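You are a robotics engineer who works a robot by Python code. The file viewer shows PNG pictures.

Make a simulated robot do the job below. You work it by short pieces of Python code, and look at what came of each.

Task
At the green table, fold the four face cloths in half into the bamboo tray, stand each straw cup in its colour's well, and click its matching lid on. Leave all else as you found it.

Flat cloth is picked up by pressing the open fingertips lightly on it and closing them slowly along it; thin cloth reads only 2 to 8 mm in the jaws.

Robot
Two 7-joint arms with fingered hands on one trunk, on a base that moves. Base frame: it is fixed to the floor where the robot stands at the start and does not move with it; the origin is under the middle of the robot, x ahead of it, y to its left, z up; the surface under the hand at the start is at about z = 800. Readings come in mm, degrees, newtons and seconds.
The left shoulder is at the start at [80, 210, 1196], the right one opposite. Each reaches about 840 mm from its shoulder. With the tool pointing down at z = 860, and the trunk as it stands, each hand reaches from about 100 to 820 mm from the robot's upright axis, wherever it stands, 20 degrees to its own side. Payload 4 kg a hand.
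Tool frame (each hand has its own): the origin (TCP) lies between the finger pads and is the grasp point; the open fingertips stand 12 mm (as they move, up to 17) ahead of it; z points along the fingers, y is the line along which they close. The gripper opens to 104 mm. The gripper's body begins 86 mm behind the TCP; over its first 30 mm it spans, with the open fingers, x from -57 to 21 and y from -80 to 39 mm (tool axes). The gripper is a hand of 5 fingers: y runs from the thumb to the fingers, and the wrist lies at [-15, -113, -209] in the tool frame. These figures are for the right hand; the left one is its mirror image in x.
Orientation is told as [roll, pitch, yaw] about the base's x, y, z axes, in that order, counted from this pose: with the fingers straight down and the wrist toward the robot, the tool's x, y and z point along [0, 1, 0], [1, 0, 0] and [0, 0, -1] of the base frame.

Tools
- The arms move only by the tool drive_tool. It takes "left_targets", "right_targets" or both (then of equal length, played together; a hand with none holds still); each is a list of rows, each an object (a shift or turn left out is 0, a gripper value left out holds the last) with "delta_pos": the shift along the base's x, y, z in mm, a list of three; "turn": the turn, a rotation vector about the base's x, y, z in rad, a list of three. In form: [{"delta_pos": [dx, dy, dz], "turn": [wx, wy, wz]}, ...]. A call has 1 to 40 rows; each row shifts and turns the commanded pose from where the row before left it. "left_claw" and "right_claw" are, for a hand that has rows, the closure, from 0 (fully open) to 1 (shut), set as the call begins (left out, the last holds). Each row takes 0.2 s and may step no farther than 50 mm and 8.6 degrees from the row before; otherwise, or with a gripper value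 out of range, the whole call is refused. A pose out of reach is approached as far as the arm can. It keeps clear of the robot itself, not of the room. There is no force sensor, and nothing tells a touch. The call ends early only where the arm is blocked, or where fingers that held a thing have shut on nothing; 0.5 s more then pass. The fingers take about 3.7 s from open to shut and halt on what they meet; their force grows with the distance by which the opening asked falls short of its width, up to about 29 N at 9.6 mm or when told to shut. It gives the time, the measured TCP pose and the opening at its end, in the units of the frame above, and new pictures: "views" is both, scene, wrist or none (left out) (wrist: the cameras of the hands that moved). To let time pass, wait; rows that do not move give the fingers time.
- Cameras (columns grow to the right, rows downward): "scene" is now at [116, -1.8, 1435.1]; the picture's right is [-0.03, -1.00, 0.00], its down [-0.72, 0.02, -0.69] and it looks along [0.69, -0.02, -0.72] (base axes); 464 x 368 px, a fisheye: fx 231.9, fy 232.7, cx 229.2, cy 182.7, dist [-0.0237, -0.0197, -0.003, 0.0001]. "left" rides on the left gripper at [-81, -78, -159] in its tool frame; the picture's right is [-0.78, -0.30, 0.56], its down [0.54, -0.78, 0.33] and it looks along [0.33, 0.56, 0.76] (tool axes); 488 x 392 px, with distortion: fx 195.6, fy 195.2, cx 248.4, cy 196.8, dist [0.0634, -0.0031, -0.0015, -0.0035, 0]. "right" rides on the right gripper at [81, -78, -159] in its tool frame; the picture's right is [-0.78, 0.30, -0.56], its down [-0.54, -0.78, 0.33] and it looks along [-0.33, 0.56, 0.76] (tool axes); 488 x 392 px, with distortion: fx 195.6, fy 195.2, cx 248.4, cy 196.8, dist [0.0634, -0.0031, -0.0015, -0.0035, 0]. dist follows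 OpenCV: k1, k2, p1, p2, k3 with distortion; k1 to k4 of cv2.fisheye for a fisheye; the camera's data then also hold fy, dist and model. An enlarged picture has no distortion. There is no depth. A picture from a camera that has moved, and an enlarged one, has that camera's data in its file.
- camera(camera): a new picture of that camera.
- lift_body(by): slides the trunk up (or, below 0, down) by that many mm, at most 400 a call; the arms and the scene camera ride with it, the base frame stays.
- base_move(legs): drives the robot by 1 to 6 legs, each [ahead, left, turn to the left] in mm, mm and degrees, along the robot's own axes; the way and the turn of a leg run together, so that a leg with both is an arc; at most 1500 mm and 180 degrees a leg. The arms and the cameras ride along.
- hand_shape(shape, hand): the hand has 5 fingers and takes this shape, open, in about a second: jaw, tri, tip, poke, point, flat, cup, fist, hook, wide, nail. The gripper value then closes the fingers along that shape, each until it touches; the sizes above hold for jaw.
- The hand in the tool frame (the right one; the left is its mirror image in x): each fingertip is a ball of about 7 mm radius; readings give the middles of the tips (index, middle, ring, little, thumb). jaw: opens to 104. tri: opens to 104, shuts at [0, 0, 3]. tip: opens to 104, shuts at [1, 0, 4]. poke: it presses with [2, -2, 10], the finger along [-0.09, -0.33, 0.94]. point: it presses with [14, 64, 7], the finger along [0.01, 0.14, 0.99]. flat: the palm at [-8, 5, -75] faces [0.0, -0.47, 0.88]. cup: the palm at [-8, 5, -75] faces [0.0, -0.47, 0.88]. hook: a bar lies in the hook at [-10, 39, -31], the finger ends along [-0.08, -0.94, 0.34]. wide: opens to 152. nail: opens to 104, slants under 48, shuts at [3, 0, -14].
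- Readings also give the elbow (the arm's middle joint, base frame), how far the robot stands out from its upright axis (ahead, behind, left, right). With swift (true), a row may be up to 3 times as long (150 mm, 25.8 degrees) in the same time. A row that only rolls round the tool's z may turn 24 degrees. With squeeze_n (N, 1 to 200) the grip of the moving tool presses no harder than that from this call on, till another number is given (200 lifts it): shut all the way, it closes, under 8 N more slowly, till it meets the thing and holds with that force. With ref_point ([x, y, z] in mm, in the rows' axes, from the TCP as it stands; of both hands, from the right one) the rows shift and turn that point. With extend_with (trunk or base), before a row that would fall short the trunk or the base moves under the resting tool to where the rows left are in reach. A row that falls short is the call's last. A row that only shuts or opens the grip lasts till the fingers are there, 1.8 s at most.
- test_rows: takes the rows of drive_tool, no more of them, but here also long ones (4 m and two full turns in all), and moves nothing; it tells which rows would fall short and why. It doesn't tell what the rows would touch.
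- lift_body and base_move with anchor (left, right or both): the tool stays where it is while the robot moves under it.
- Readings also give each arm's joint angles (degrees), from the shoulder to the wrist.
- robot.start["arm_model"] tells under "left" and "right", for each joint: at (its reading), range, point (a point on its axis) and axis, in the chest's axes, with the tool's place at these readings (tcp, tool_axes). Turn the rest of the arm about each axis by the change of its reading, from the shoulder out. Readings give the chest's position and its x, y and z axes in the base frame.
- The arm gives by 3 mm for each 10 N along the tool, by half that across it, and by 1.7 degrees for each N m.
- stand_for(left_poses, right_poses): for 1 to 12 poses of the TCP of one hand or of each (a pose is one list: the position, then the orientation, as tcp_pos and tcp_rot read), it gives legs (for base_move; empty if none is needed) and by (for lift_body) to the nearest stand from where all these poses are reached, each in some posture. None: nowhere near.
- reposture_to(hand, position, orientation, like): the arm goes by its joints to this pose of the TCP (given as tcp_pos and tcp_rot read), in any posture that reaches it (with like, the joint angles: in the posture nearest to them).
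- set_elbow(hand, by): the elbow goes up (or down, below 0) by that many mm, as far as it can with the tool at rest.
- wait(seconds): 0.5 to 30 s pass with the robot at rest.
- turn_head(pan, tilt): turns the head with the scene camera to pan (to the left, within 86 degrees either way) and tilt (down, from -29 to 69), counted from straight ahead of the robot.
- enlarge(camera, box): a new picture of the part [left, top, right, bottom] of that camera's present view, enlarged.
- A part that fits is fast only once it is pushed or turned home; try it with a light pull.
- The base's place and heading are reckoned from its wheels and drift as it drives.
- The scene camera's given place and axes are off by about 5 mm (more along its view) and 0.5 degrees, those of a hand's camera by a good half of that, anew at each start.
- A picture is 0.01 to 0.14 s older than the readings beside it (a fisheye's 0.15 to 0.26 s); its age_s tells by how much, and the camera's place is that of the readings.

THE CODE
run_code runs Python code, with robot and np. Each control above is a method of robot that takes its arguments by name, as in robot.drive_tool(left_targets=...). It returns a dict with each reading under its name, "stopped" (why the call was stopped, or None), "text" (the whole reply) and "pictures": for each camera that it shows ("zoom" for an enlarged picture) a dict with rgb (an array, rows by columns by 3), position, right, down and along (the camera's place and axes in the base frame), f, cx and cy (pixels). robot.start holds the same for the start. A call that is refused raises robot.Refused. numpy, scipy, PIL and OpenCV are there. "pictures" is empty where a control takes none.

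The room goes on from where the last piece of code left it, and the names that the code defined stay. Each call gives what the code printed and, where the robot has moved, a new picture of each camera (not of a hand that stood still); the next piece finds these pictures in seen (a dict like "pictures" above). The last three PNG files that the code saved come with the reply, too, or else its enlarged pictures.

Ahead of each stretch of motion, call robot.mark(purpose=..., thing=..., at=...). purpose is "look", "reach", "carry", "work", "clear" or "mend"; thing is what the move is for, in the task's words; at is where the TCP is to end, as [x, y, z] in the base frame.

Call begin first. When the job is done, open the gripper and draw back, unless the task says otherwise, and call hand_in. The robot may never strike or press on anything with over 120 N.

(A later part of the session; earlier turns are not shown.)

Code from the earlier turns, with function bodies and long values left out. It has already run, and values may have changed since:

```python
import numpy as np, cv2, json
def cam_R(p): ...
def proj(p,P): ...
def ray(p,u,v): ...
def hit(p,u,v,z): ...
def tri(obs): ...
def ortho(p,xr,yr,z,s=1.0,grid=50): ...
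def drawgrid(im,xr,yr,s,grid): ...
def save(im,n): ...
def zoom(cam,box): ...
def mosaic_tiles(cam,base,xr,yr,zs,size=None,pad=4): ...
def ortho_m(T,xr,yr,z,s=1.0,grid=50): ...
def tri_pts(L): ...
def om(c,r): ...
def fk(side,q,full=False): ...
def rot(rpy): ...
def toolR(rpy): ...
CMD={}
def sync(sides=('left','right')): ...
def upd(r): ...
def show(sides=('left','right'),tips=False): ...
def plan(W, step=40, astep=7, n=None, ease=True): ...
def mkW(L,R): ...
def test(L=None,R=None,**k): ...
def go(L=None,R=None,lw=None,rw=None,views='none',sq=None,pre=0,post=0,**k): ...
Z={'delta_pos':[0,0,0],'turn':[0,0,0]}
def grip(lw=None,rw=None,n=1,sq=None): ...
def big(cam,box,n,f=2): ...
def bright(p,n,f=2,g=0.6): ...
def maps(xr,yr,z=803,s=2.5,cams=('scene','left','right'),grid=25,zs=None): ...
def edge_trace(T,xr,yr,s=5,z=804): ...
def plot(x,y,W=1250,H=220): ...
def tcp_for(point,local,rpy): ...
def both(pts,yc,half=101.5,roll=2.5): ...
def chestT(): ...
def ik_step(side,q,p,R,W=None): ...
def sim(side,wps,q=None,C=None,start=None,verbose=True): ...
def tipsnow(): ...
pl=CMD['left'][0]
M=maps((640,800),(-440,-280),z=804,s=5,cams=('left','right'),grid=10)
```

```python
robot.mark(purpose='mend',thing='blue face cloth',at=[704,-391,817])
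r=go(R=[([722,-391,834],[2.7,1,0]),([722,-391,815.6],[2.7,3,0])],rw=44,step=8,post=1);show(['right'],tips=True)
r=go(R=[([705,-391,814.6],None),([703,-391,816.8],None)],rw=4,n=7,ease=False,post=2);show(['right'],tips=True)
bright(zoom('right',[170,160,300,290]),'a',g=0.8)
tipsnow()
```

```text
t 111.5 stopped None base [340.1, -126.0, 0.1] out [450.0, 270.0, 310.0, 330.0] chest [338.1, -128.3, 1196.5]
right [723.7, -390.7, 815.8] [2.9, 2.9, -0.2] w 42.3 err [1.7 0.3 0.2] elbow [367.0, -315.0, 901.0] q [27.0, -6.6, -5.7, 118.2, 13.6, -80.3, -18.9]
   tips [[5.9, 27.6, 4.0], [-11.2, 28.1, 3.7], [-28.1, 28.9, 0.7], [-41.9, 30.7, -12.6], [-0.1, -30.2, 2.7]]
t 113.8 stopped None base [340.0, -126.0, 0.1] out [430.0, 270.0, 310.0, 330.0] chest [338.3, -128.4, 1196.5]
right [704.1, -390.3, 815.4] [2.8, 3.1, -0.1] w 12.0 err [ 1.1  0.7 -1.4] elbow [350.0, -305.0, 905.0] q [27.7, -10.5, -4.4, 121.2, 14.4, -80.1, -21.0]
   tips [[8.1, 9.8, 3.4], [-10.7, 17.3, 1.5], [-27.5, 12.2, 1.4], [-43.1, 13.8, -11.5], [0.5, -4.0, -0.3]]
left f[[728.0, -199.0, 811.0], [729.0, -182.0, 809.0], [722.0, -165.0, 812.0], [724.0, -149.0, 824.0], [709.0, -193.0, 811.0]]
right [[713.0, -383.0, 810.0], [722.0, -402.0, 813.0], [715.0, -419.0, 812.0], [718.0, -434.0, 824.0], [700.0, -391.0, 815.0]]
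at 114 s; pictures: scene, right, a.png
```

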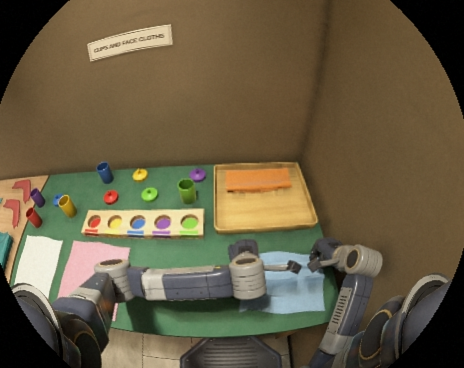

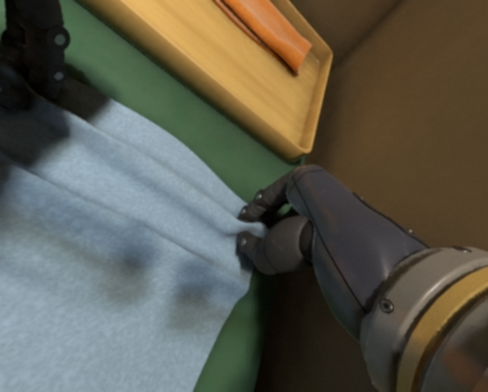

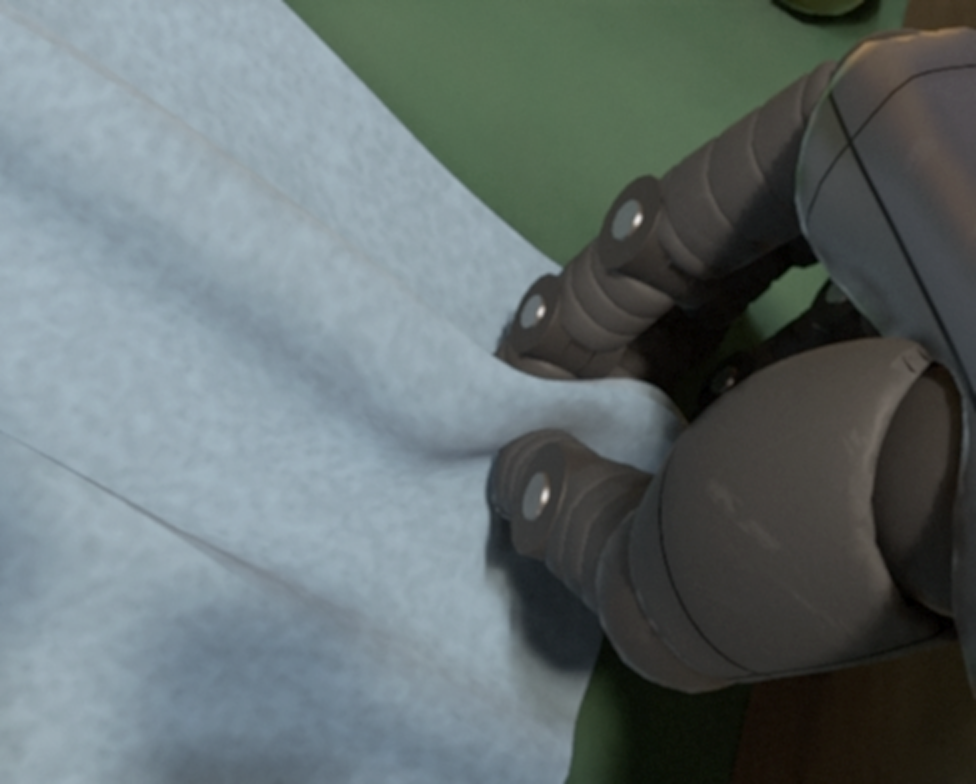

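```python
robot.mark(purpose='carry',thing='blue face cloth',at=[865,-364,1070])
r=go(L=[([718,-191,860],None),([722,-188,905],[-2.7,-5,0])],R=[([708,-391,860],None),([720,-390,905],[2.7,-5,0])],step=20);show(tips=True)
bright(zoom('right',[150,140,330,320]),'a',g=0.8);bright(zoom('left',[170,140,350,320]),'b',g=0.5)
```

```text
t 115.9 stopped None base [340.1, -126.0, 0.1] out [440.0, 270.0, 300.0, 330.0] chest [338.7, -128.7, 1196.1]
left [723.8, -189.0, 903.6] [-2.7, -4.8, 0.0] w 1.2 err [ 1.8 -1.  -1.4] elbow [634.0, 112.0, 990.0] q [2.9, 47.3, -80.8, 109.1, 6.3, -105.8, 82.4]
   tips [[-5.9, 7.2, 4.1], [10.8, 7.7, 4.1], [27.7, 1.1, 1.3], [43.6, 3.0, -11.8], [-0.5, -12.4, 3.3]]
right [721.5, -389.4, 903.6] [2.5, -4.6, -0.2] w 5.1 err [ 1.5  0.6 -1.4] elbow [389.0, -325.0, 897.0] q [27.4, -2.0, -4.2, 131.4, 17.0, -90.7, -16.3]
   tips [[5.3, 5.1, 5.0], [-11.4, 20.5, 4.6], [-28.9, 7.1, -0.1], [-42.3, 9.1, -13.0], [-3.1, -10.1, 2.9]]
at 117 s; pictures: scene, right, left, a.png, b.png
```

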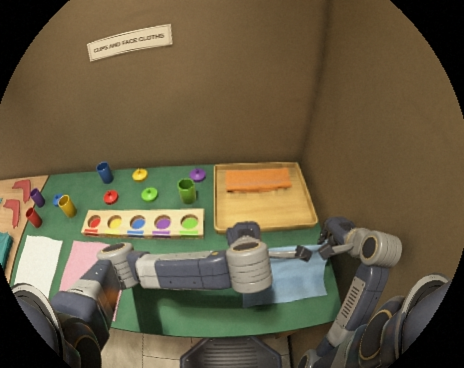

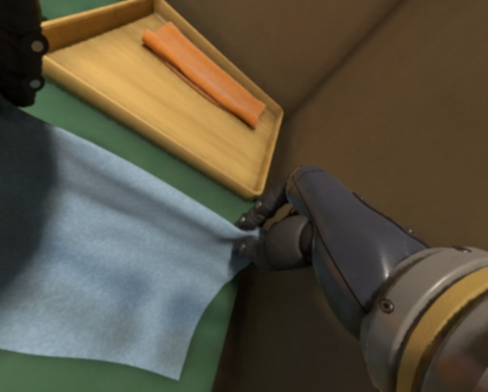

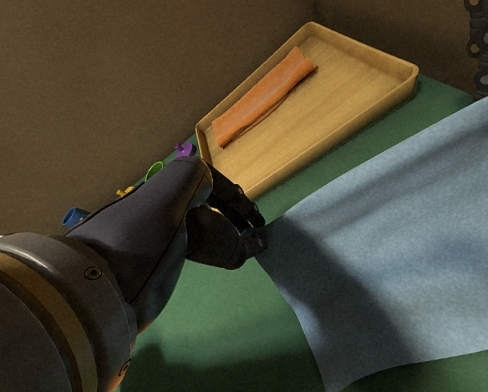

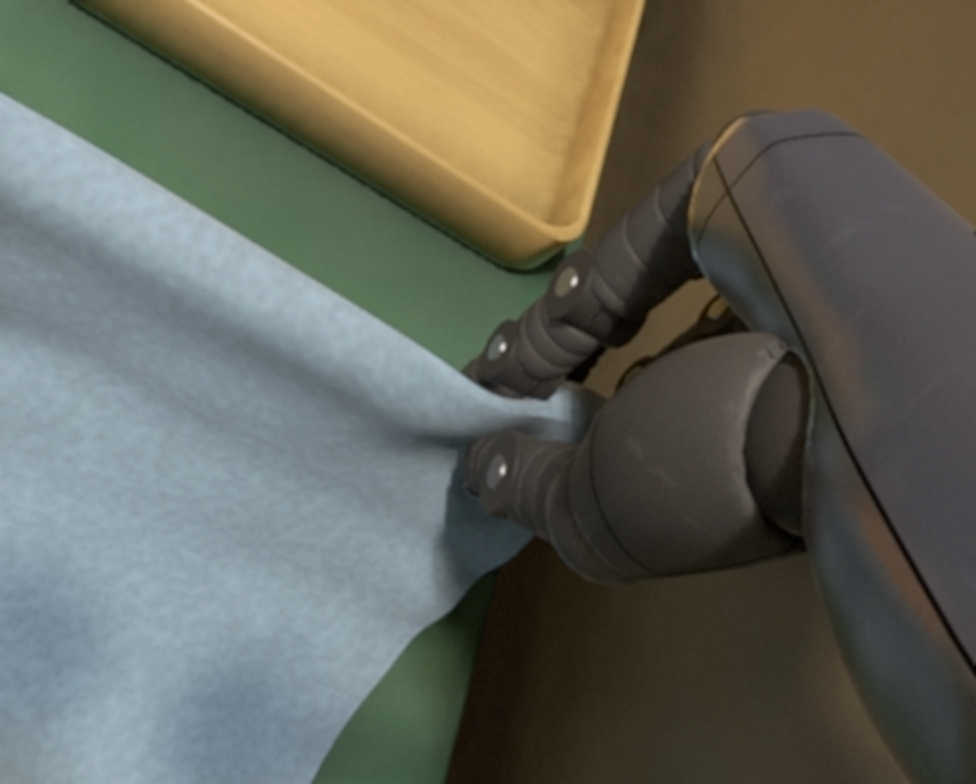

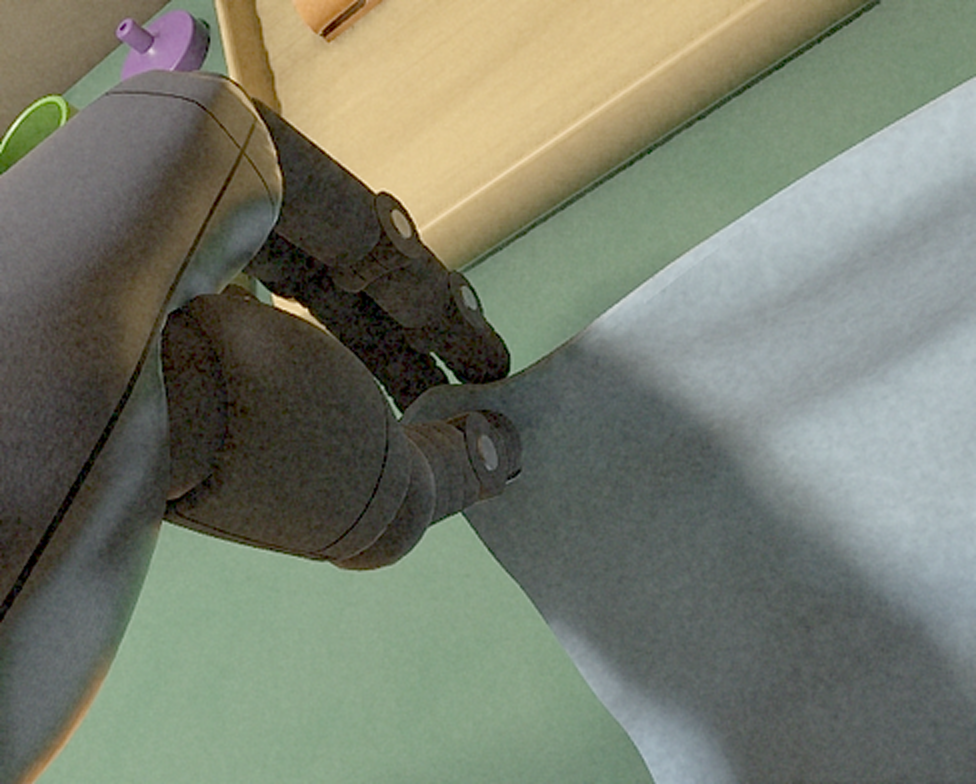

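```python
W=dict(L=[([752,-180,985],[-2.5,-17,0]),([800,-168,1062],[-2.5,-25,0]),([858,-161,1066],[-2.5,-25,0])],R=[([752,-382,985],[2.5,-17,0]),([800,-370,1062],[2.5,-25,0]),([858,-363,1066],[2.5,-25,0])])
sim('left',W['L']);sim('right',W['R']);test(**W,step=22)
r=go(**W,step=22);show(tips=True)
pc=zoom('scene',[190,120,350,280]);bright(pc,'c',g=0.8)
```

```text
left [ 752 -180  985] q [   1.4   56.4  -77.9  114.2    3.2 -111.6   80. ] elbow [ 663.3  105.8 1026.9] wrist [ 582.6 -155.9 1151.1] err 0.0
left [ 800 -168 1062] q [   3.    65.9  -71.1  113.4    5.6 -110.2   73.5] elbow [ 686.2  113.6 1068.1] wrist [ 609.1 -143.9 1202.9] err 0.0
left [ 858 -161 1066] q [  7.   67.3 -68.7 105.3   8.2 -99.6  69.2] elbow [ 686.   132.2 1074.1] wrist [ 667.1 -136.9 1206.9] err 0.0
right [ 752 -382  985] q [ 26.5   7.7  -4.9 136.5  19.7 -92.4 -10.4] elbow [ 433.6 -350.   896. ] wrist [ 582.6 -406.2 1151.1] err 0.0
right [ 800 -370 1062] q [ 22.3  25.5  -7.2 133.3  17.5 -96.7  -1.3] elbow [ 517.8 -383.8  916.6] wrist [ 609.1 -394.2 1202.9] err 0.0
right [ 858 -363 1066] q [ 18.8  31.8  -9.3 122.   13.9 -91.    0.9] elbow [ 548.6 -387.9  930.5] wrist [ 667.1 -387.2 1206.9] err 0.0
every row is in reach
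t 120.6 stopped None base [340.1, -126.0, 0.1] out [570.0, 270.0, 320.0, 320.0] chest [339.5, -128.7, 1195.6]
left [860.6, -161.7, 1064.9] [-2.5, -24.8, -0.1] w 1.2 err [ 2.6 -0.7 -1.1] elbow [688.0, 133.0, 1076.0] q [6.8, 67.8, -68.8, 105.2, 8.7, -99.8, 69.4]
   tips [[-5.9, 7.2, 4.1], [10.8, 7.7, 4.1], [27.7, 1.1, 1.3], [43.6, 3.0, -11.8], [-0.5, -12.4, 3.3]]
right [859.5, -362.4, 1064.8] [2.5, -24.7, -0.1] w 3.0 err [ 1.5  0.6 -1.2] elbow [549.0, -390.0, 931.0] q [19.8, 32.0, -10.5, 122.3, 14.2, -91.4, 1.6]
   tips [[7.2, 3.7, 5.4], [-11.4, 20.5, 4.6], [-27.7, 5.8, 0.4], [-43.1, 8.3, -12.3], [-2.7, -10.4, 4.2]]
at 121 s; pictures: scene, right, left, c.png
```

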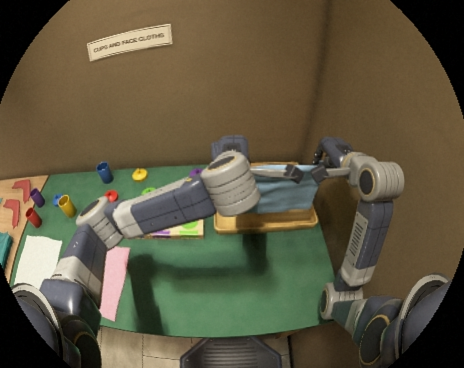

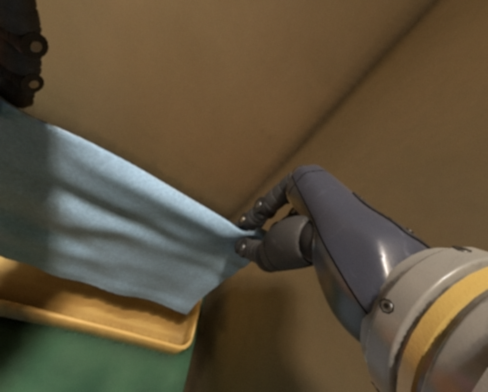

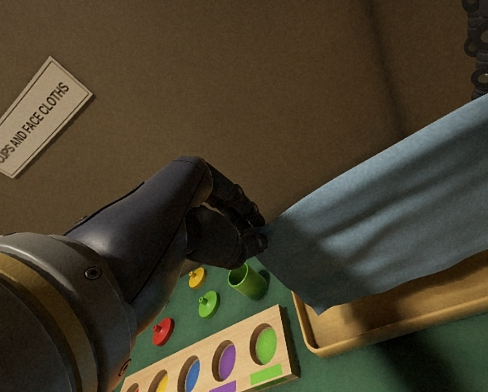

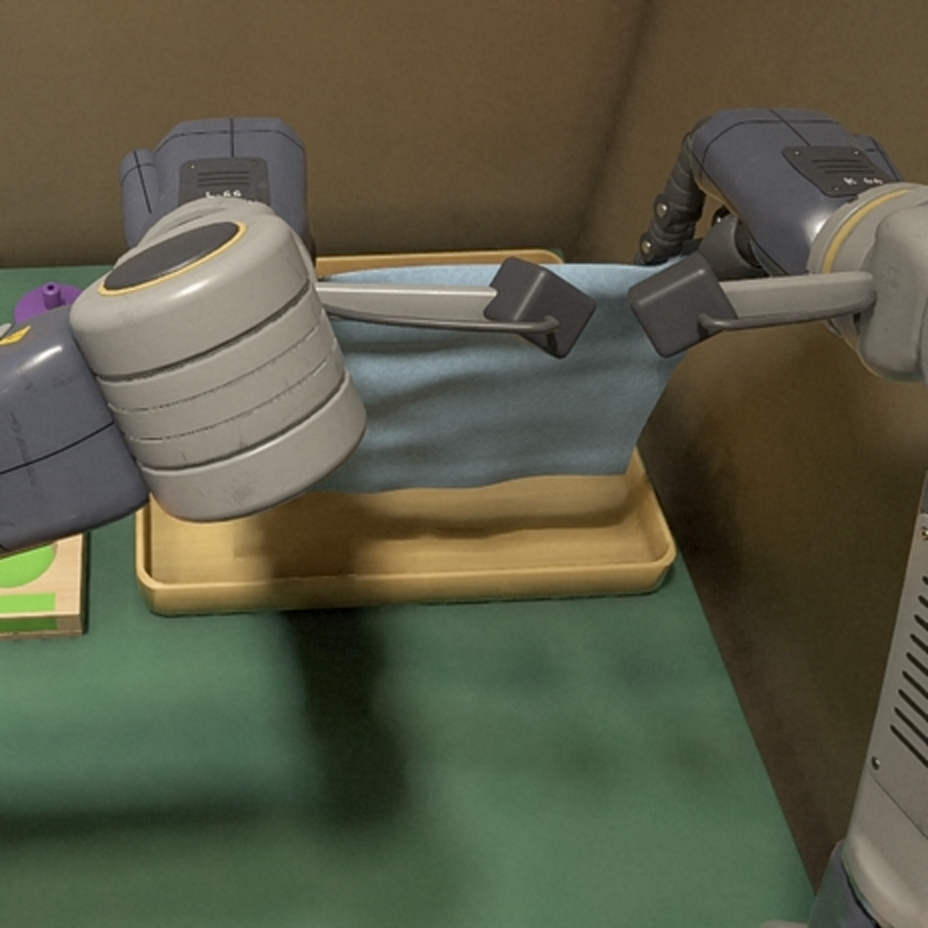

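```python
S=dict(seen)
print('BR',tri([(pc,313,237),(S['right'],187,314)]))
print('BL',hit(S['left'],319,314,860),hit(S['left'],319,314,875),'BR',hit(S['right'],187,314,860),hit(S['right'],187,314,880))
print('mid',hit(pc,180,246,860),hit(pc,180,246,875))
```

```text
BR (array([ 843.2, -380. ,  919. ]), [1.5, 1.5])
BL [ 867.1 -137.8  860. ] [ 860.2 -142.4  875. ] BR [ 871.6 -399.2  860. ] [ 862.2 -392.2  880. ]
mid [ 878.9 -239.7  860. ] [ 867.8 -236.9  875. ]
at 121 s; pictures: none, as the robot has not moved
```

```python
robot.mark(purpose='work',thing='blue face cloth',at=[952,-362,905])
W=both([(848,1012,-24),(856,990,-23),(900,950,-21),(952,903,-18)],-261,half=101)
test(**W,step=20)
r=go(**W,step=20);show()
M=maps((800,1100),(-470,-70),z=809,s=2.5,cams=('scene','left','right'),grid=25)
```

```text
every row is in reach
t 125.4 stopped None base [340.1, -126.0, 0.1] out [660.0, 270.0, 340.0, 300.0] chest [339.8, -128.6, 1196.6]
left [954.3, -160.9, 902.1] [-2.4, -17.9, 0.0] w 1.2 err [ 2.3 -0.9 -0.9] elbow [663.0, 139.0, 1034.0] q [8.6, 58.0, -76.9, 77.5, 5.5, -69.7, 72.1]
right [953.3, -361.2, 901.6] [2.5, -17.8, 0.1] w 3.3 err [ 1.3  0.8 -1.4] elbow [519.0, -374.0, 916.0] q [16.8, 24.8, -12.4, 92.0, 10.8, -61.4, -2.7]
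at 126 s; pictures: scene, right, left, a.png, b.png, c.png
```

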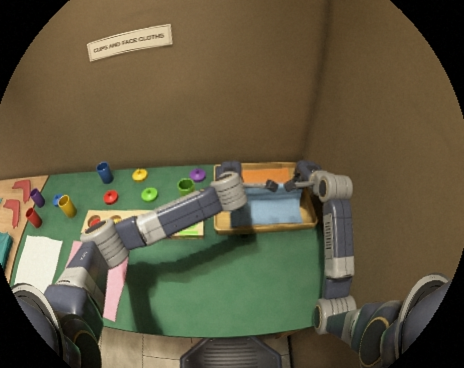

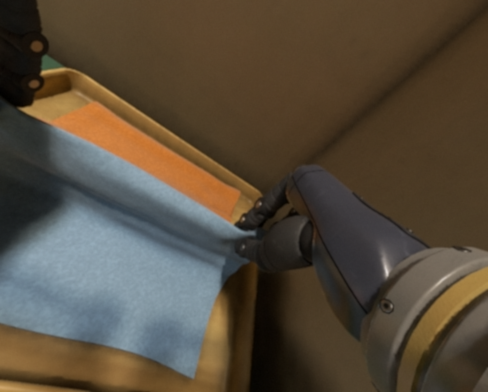

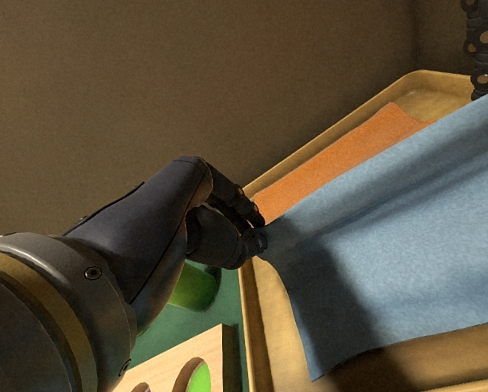

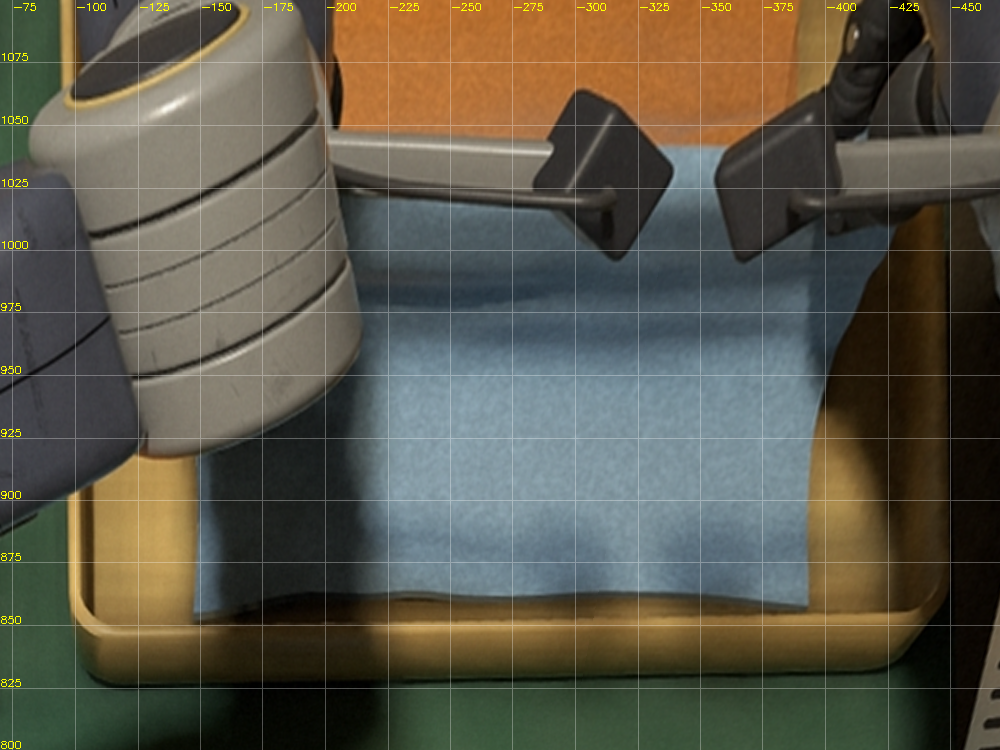

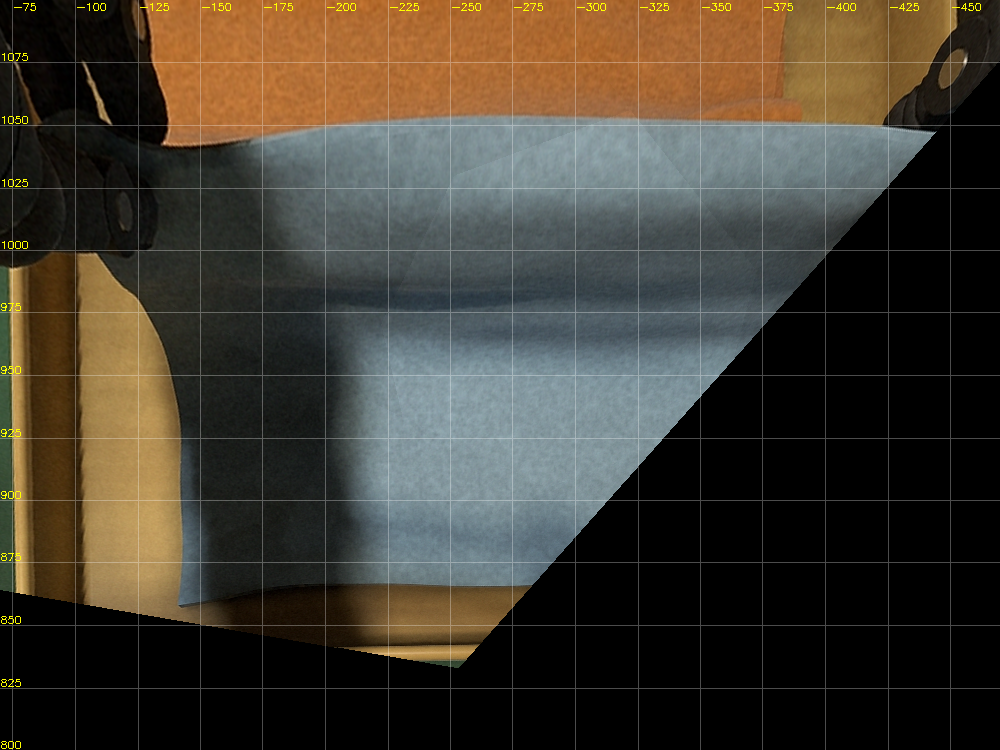

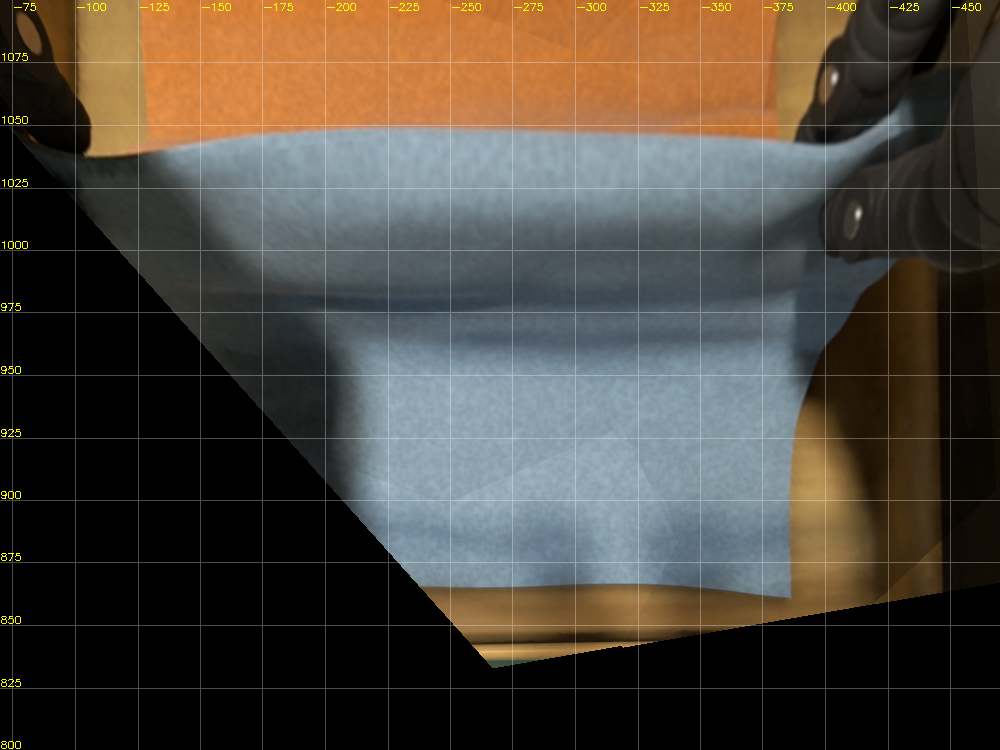

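```python
robot.mark(purpose='work',thing='blue face cloth',at=[920,-362,840])
W=both([(968,882,-17),(958,866,-16),(935,852,-15),(918,840,-14)],-261,half=101)
r=go(**W,step=14);show()
M=maps((800,1100),(-470,-70),z=814,s=2.5,cams=('scene','left','right'),grid=25)
```

```text
t 127.9 stopped None base [340.1, -126.0, 0.1] out [630.0, 270.0, 340.0, 300.0] chest [339.6, -128.5, 1196.0]
left [920.4, -160.7, 839.0] [-2.7, -14.0, 0.1] w 1.2 err [ 2.4 -0.7 -1. ] elbow [641.0, 141.0, 1005.0] q [10.0, 51.0, -80.4, 77.5, 2.2, -67.9, 75.1]
right [919.3, -361.9, 838.9] [2.8, -13.8, -0.1] w 3.3 err [ 1.3  0.1 -1.1] elbow [479.0, -363.0, 903.0] q [17.9, 16.6, -12.2, 91.9, 10.9, -57.5, -5.4]
at 128 s; pictures: scene, right, left, a.png, b.png, c.png
```

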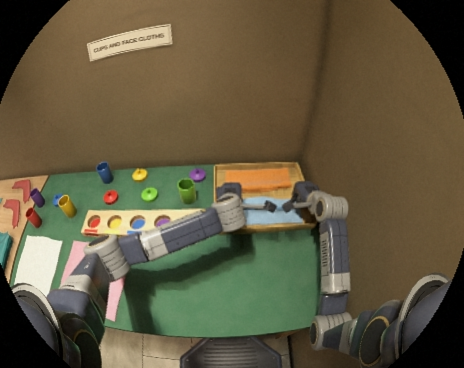

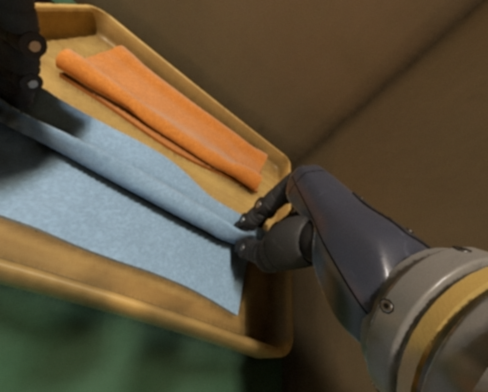

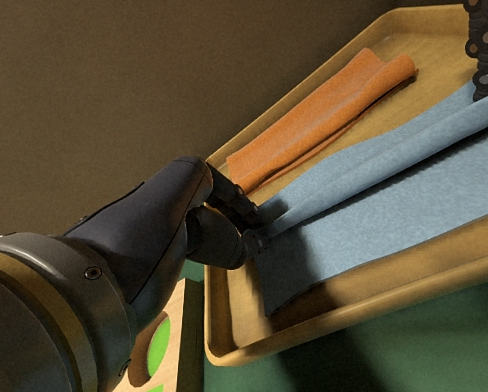

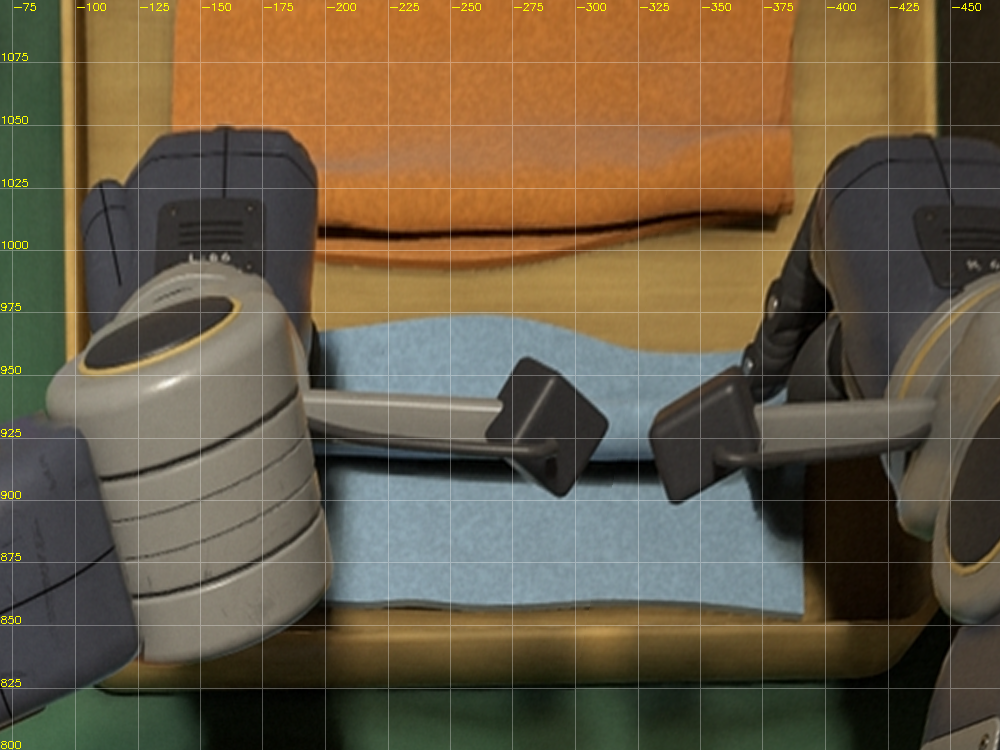

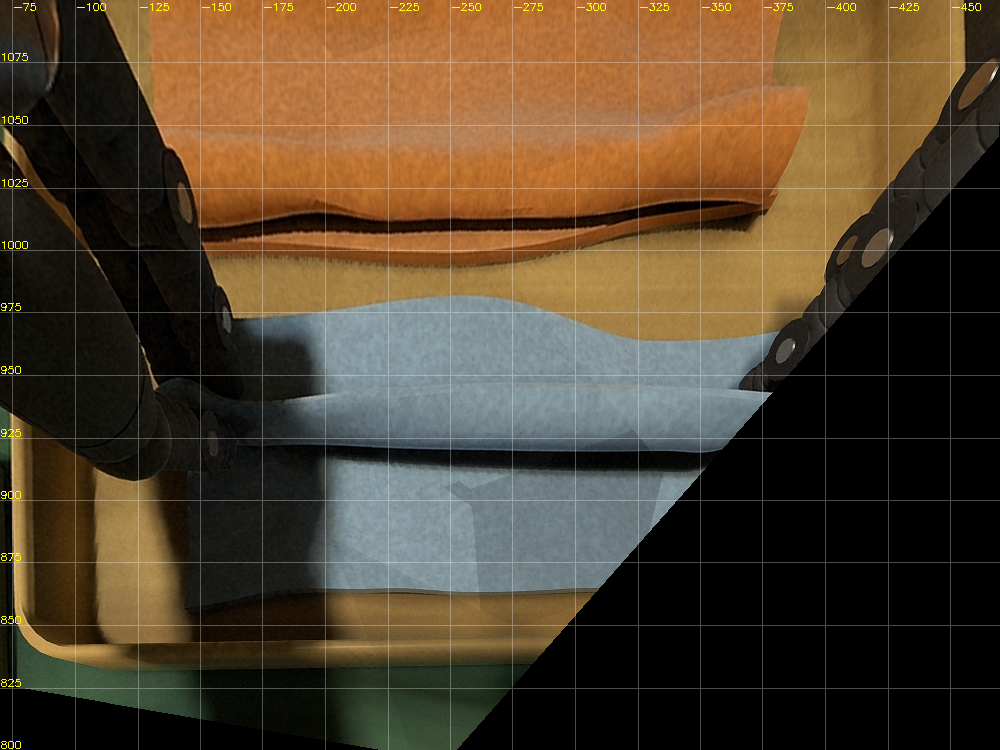

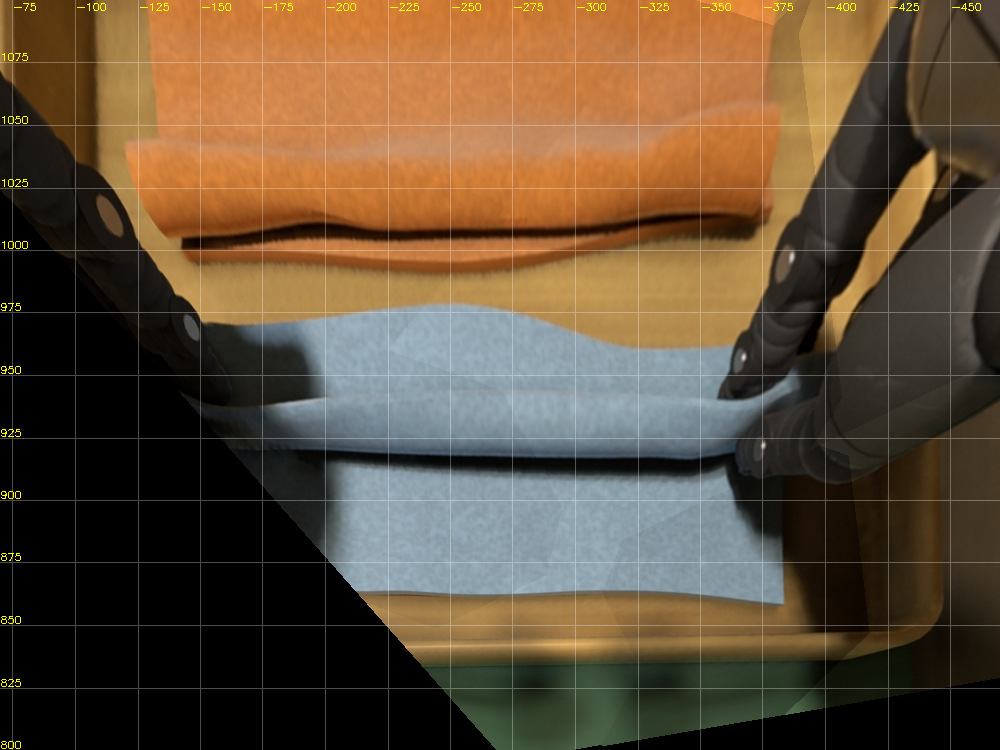

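```python
robot.mark(purpose='mend',thing='blue face cloth',at=[620,-362,1040])
W=both([(935,880,-16),(905,955,-22),(858,1040,-27)],-261,half=101)
r=go(**W,step=28);show()
r=upd(robot.base_move(legs=[[-235,0,0]]));sync();show()
```

```text
t 130.2 stopped None base [340.1, -126.0, 0.1] out [560.0, 270.0, 330.0, 300.0] chest [339.3, -128.8, 1195.7]
left [860.0, -161.1, 1039.3] [-2.2, -26.7, -0.1] w 1.2 err [ 2.  -1.1 -0.7] elbow [679.0, 140.0, 1060.0] q [8.5, 64.2, -73.8, 105.9, 3.3, -97.0, 72.0]
right [859.0, -361.5, 1038.8] [2.3, -26.7, 0.3] w 3.3 err [ 1.   0.5 -1.2] elbow [513.0, -376.1, 914.0] q [19.3, 24.0, -9.6, 123.1, 13.4, -83.0, -1.6]
t 132.8 stopped None base [99.5, -127.0, 0.0] out [560.0, 270.0, 330.0, 300.0] chest [103.1, -128.8, 1195.7]
left [624.4, -160.5, 1038.9] [-2.2, -26.7, 0.0] w 1.2 err [0. 0. 0.] elbow [442.0, 141.0, 1060.0] q [8.5, 64.2, -73.8, 105.8, 3.3, -96.9, 72.0]
right [623.8, -361.2, 1038.4] [2.3, -26.6, 0.4] w 3.3 err [0. 0. 0.] elbow [278.0, -376.0, 914.0] q [19.3, 24.1, -9.6, 123.0, 13.5, -82.9, -1.6]
at 133 s; pictures: scene, right, left
```

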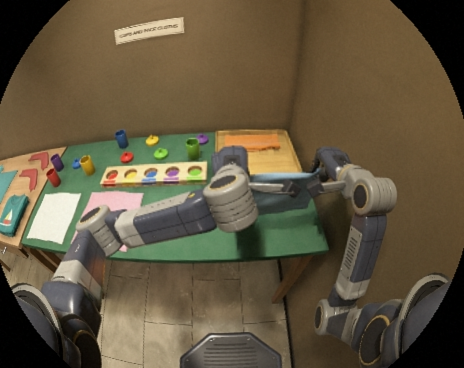

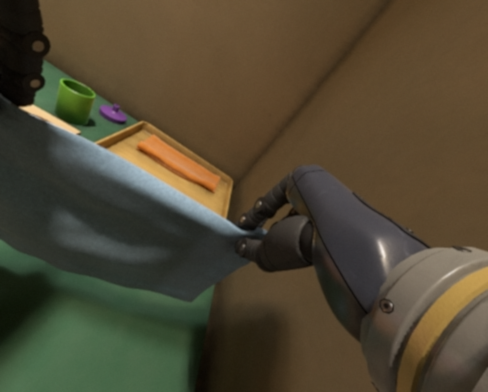

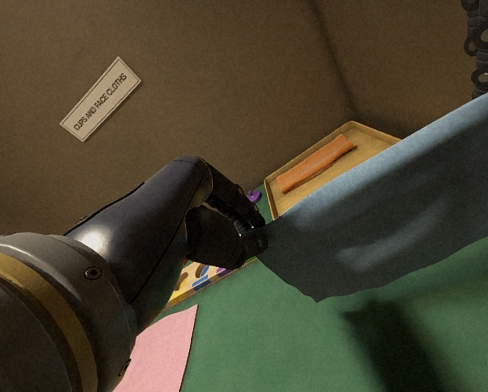

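```python
robot.mark(purpose='mend',thing='blue face cloth',at=[722,-362,838])
pts=[(552,1000,-30),(552,968,-28),(610,915,-24),(680,868,-20),(722,852,-18),(722,834,-16)]
W=dict(L=[([x+(10 if x>700 else 0),-160,z],[-2.5,p,0]) for x,z,p in pts],R=[([x,-362,z],[2.5,p,0]) for x,z,p in pts])
sim('left',W['L']);test(**W,step=22)
r=go(**W,step=22);show()
M=maps((500,840),(-440,-90),z=804,s=2.5,cams=('scene','left','right'),grid=25)
```

```text
left [ 552 -160 1000] q [   9.1   56.3  -86.7  116.    -9.9 -104.7   80.3] elbow [ 423.   139.7 1028.5] wrist [ 349.6 -135.9 1123.8] err 0.0
left [ 552 -160  968] q [  11.3   53.3  -90.3  113.8  -11.2 -101.2   82.4] elbow [ 412.3  147.5 1016.8] wrist [ 354.  -135.9 1098.8] err 0.0
left [ 610 -160  915] q [ 14.8  52.6 -90.1 100.8  -7.2 -85.8  82.9] elbow [ 405.6  160.9 1013.7] wrist [ 421.6 -135.9 1059.3] err 0.0
left [ 680 -160  868] q [ 12.2  54.5 -86.4  82.8  -1.  -70.5  81.3] elbow [ 414.   151.6 1020.6] wrist [ 502.1 -135.9 1025. ] err 0.0
left [ 732 -160  852] q [  7.6  57.8 -83.   68.8   4.7 -61.   78.4] elbow [ 427.9  133.8 1033.9] wrist [ 559.7 -135.9 1015.2] err 0.0
left [ 732 -160  834] q [  6.6  57.1 -82.9  65.8   6.1 -59.2  77.9] elbow [ 426.9  129.5 1031. ] wrist [ 565.5 -135.9 1003.1] err 0.0
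every row is in reach
t 138.7 stopped None base [99.6, -127.0, 0.0] out [670.0, 270.0, 330.0, 300.0] chest [103.8, -128.8, 1195.3]
left [731.7, -160.0, 834.1] [-2.6, -16.1, 0.1] w 0.6 err [-0.3  0.   0.1] elbow [425.0, 132.0, 1029.0] q [6.9, 56.7, -82.7, 66.8, 5.4, -59.9, 78.0]
right [721.9, -361.5, 834.1] [2.3, -16.2, 0.1] w 3.0 err [-0.1  0.5  0.1] elbow [267.0, -367.0, 909.0] q [15.8, 21.4, -11.6, 83.7, 10.6, -51.6, -4.9]
at 139 s; pictures: scene, right, left, a.png, b.png, c.png
```

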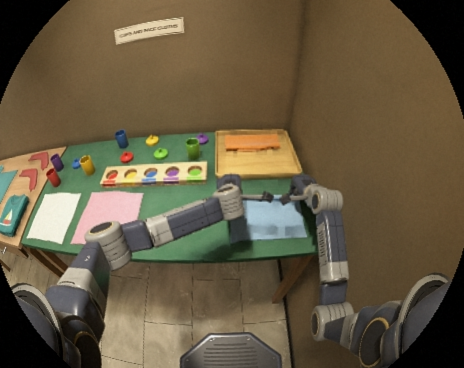

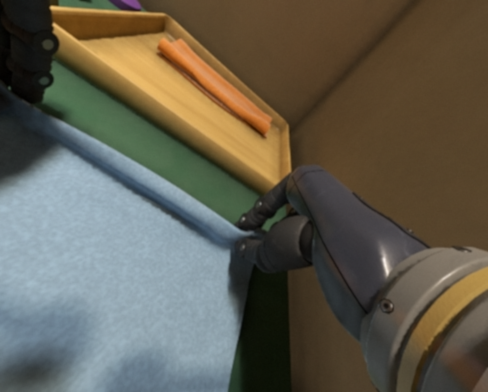

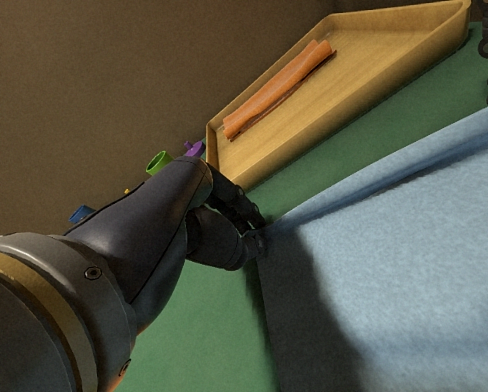

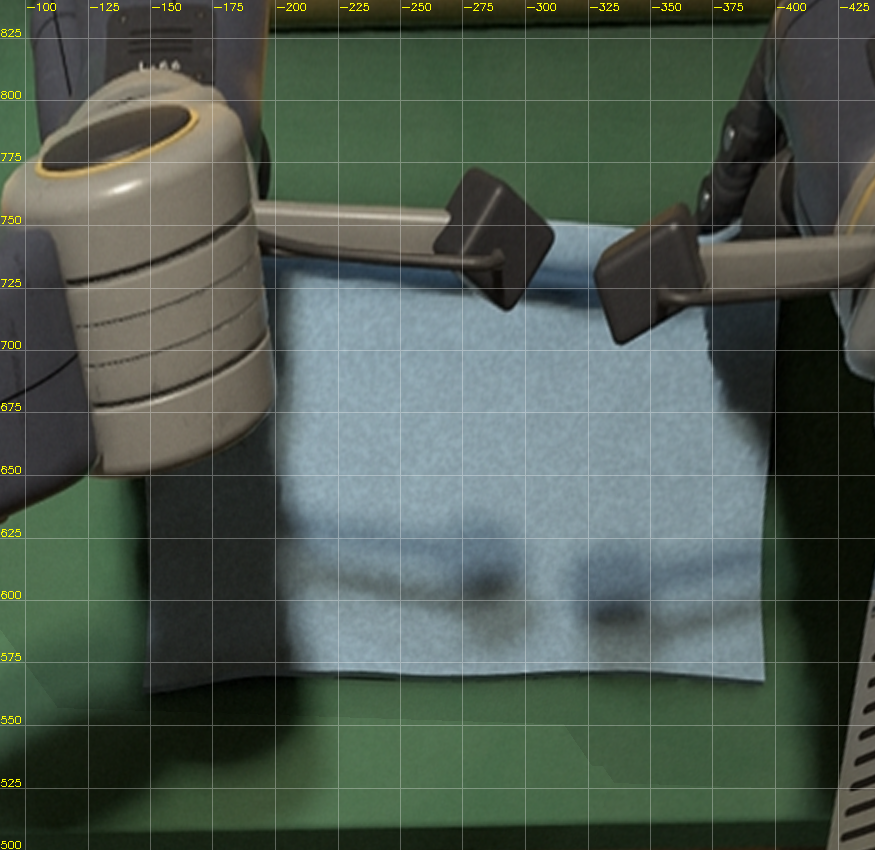

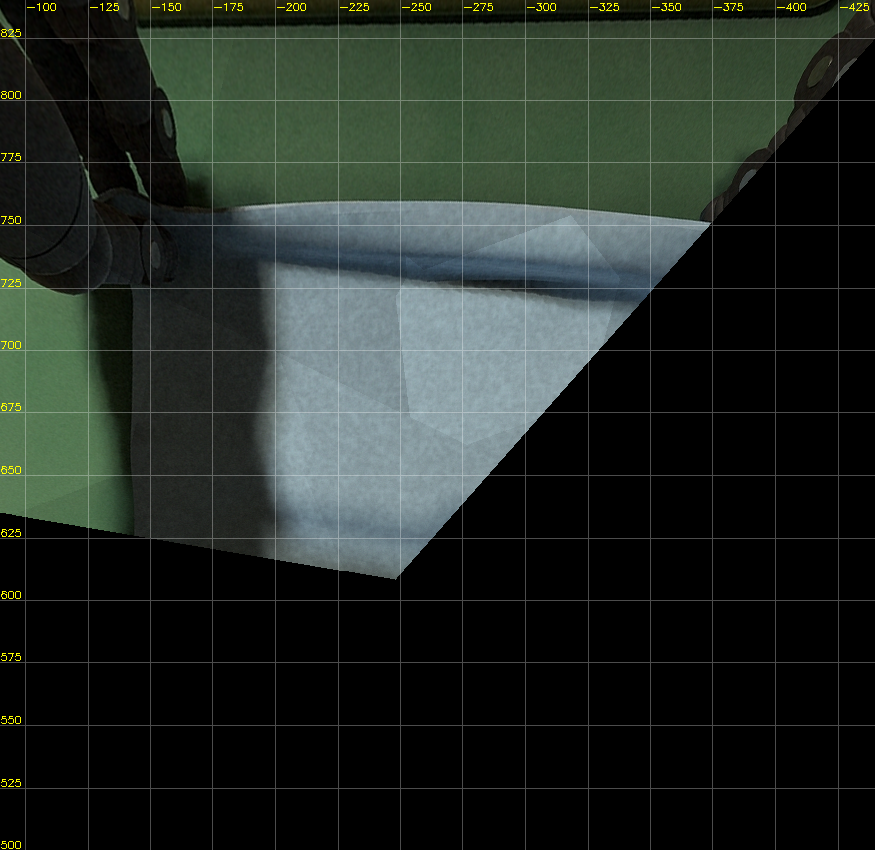

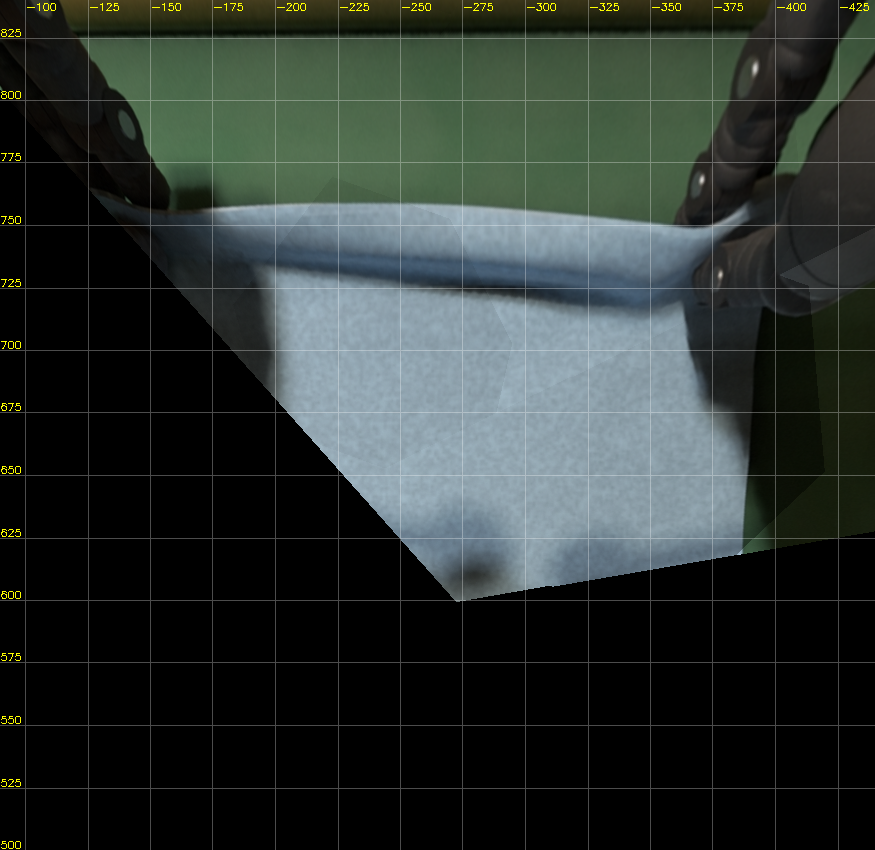

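```python
robot.mark(purpose='mend',thing='blue face cloth',at=[700,-364,845])
r=go(L=[([752,-160,834],[-2.5,2,0])],R=[([742,-362,834],[2.5,2,0])],step=8,astep=5)
r=grip(52,52,n=1)
r=go(L=[([745,-161,858],None),([702,-163,846],[-2.5,3,0])],R=[([738,-362,858],None),([702,-365,846],[2.5,3,0])],step=15);show(tips=True)
M=maps((500,840),(-440,-90),z=804,s=2.5,cams=('scene','left','right'),grid=25)
```

```text
t 143.4 stopped None base [99.6, -127.0, 0.0] out [670.0, 270.0, 320.0, 300.0] chest [103.8, -128.8, 1195.6]
left [701.9, -162.8, 846.8] [-2.5, 2.9, 0.1] w 51.6 err [-0.1  0.2  0.8] elbow [444.0, 121.0, 1056.0] q [4.2, 63.3, -76.5, 63.5, 31.6, -69.4, 62.8]
   tips [[-5.7, 33.0, 4.7], [11.0, 33.2, 4.2], [28.0, 32.4, 0.0], [43.0, 35.6, -12.2], [-0.2, -34.1, 3.4]]
right [701.8, -366.1, 847.0] [2.7, 2.6, -0.1] w 51.3 err [-0.2 -1.1  1. ] elbow [323.0, -380.0, 934.0] q [14.8, 33.3, -11.4, 78.7, 10.5, -76.9, -1.4]
   tips [[5.7, 32.5, 4.2], [-10.9, 32.0, 3.2], [-28.3, 32.0, -0.5], [-43.0, 35.9, -12.7], [0.0, -33.7, 3.1]]
at 143 s; pictures: scene, right, left, a.png, b.png, c.png
```

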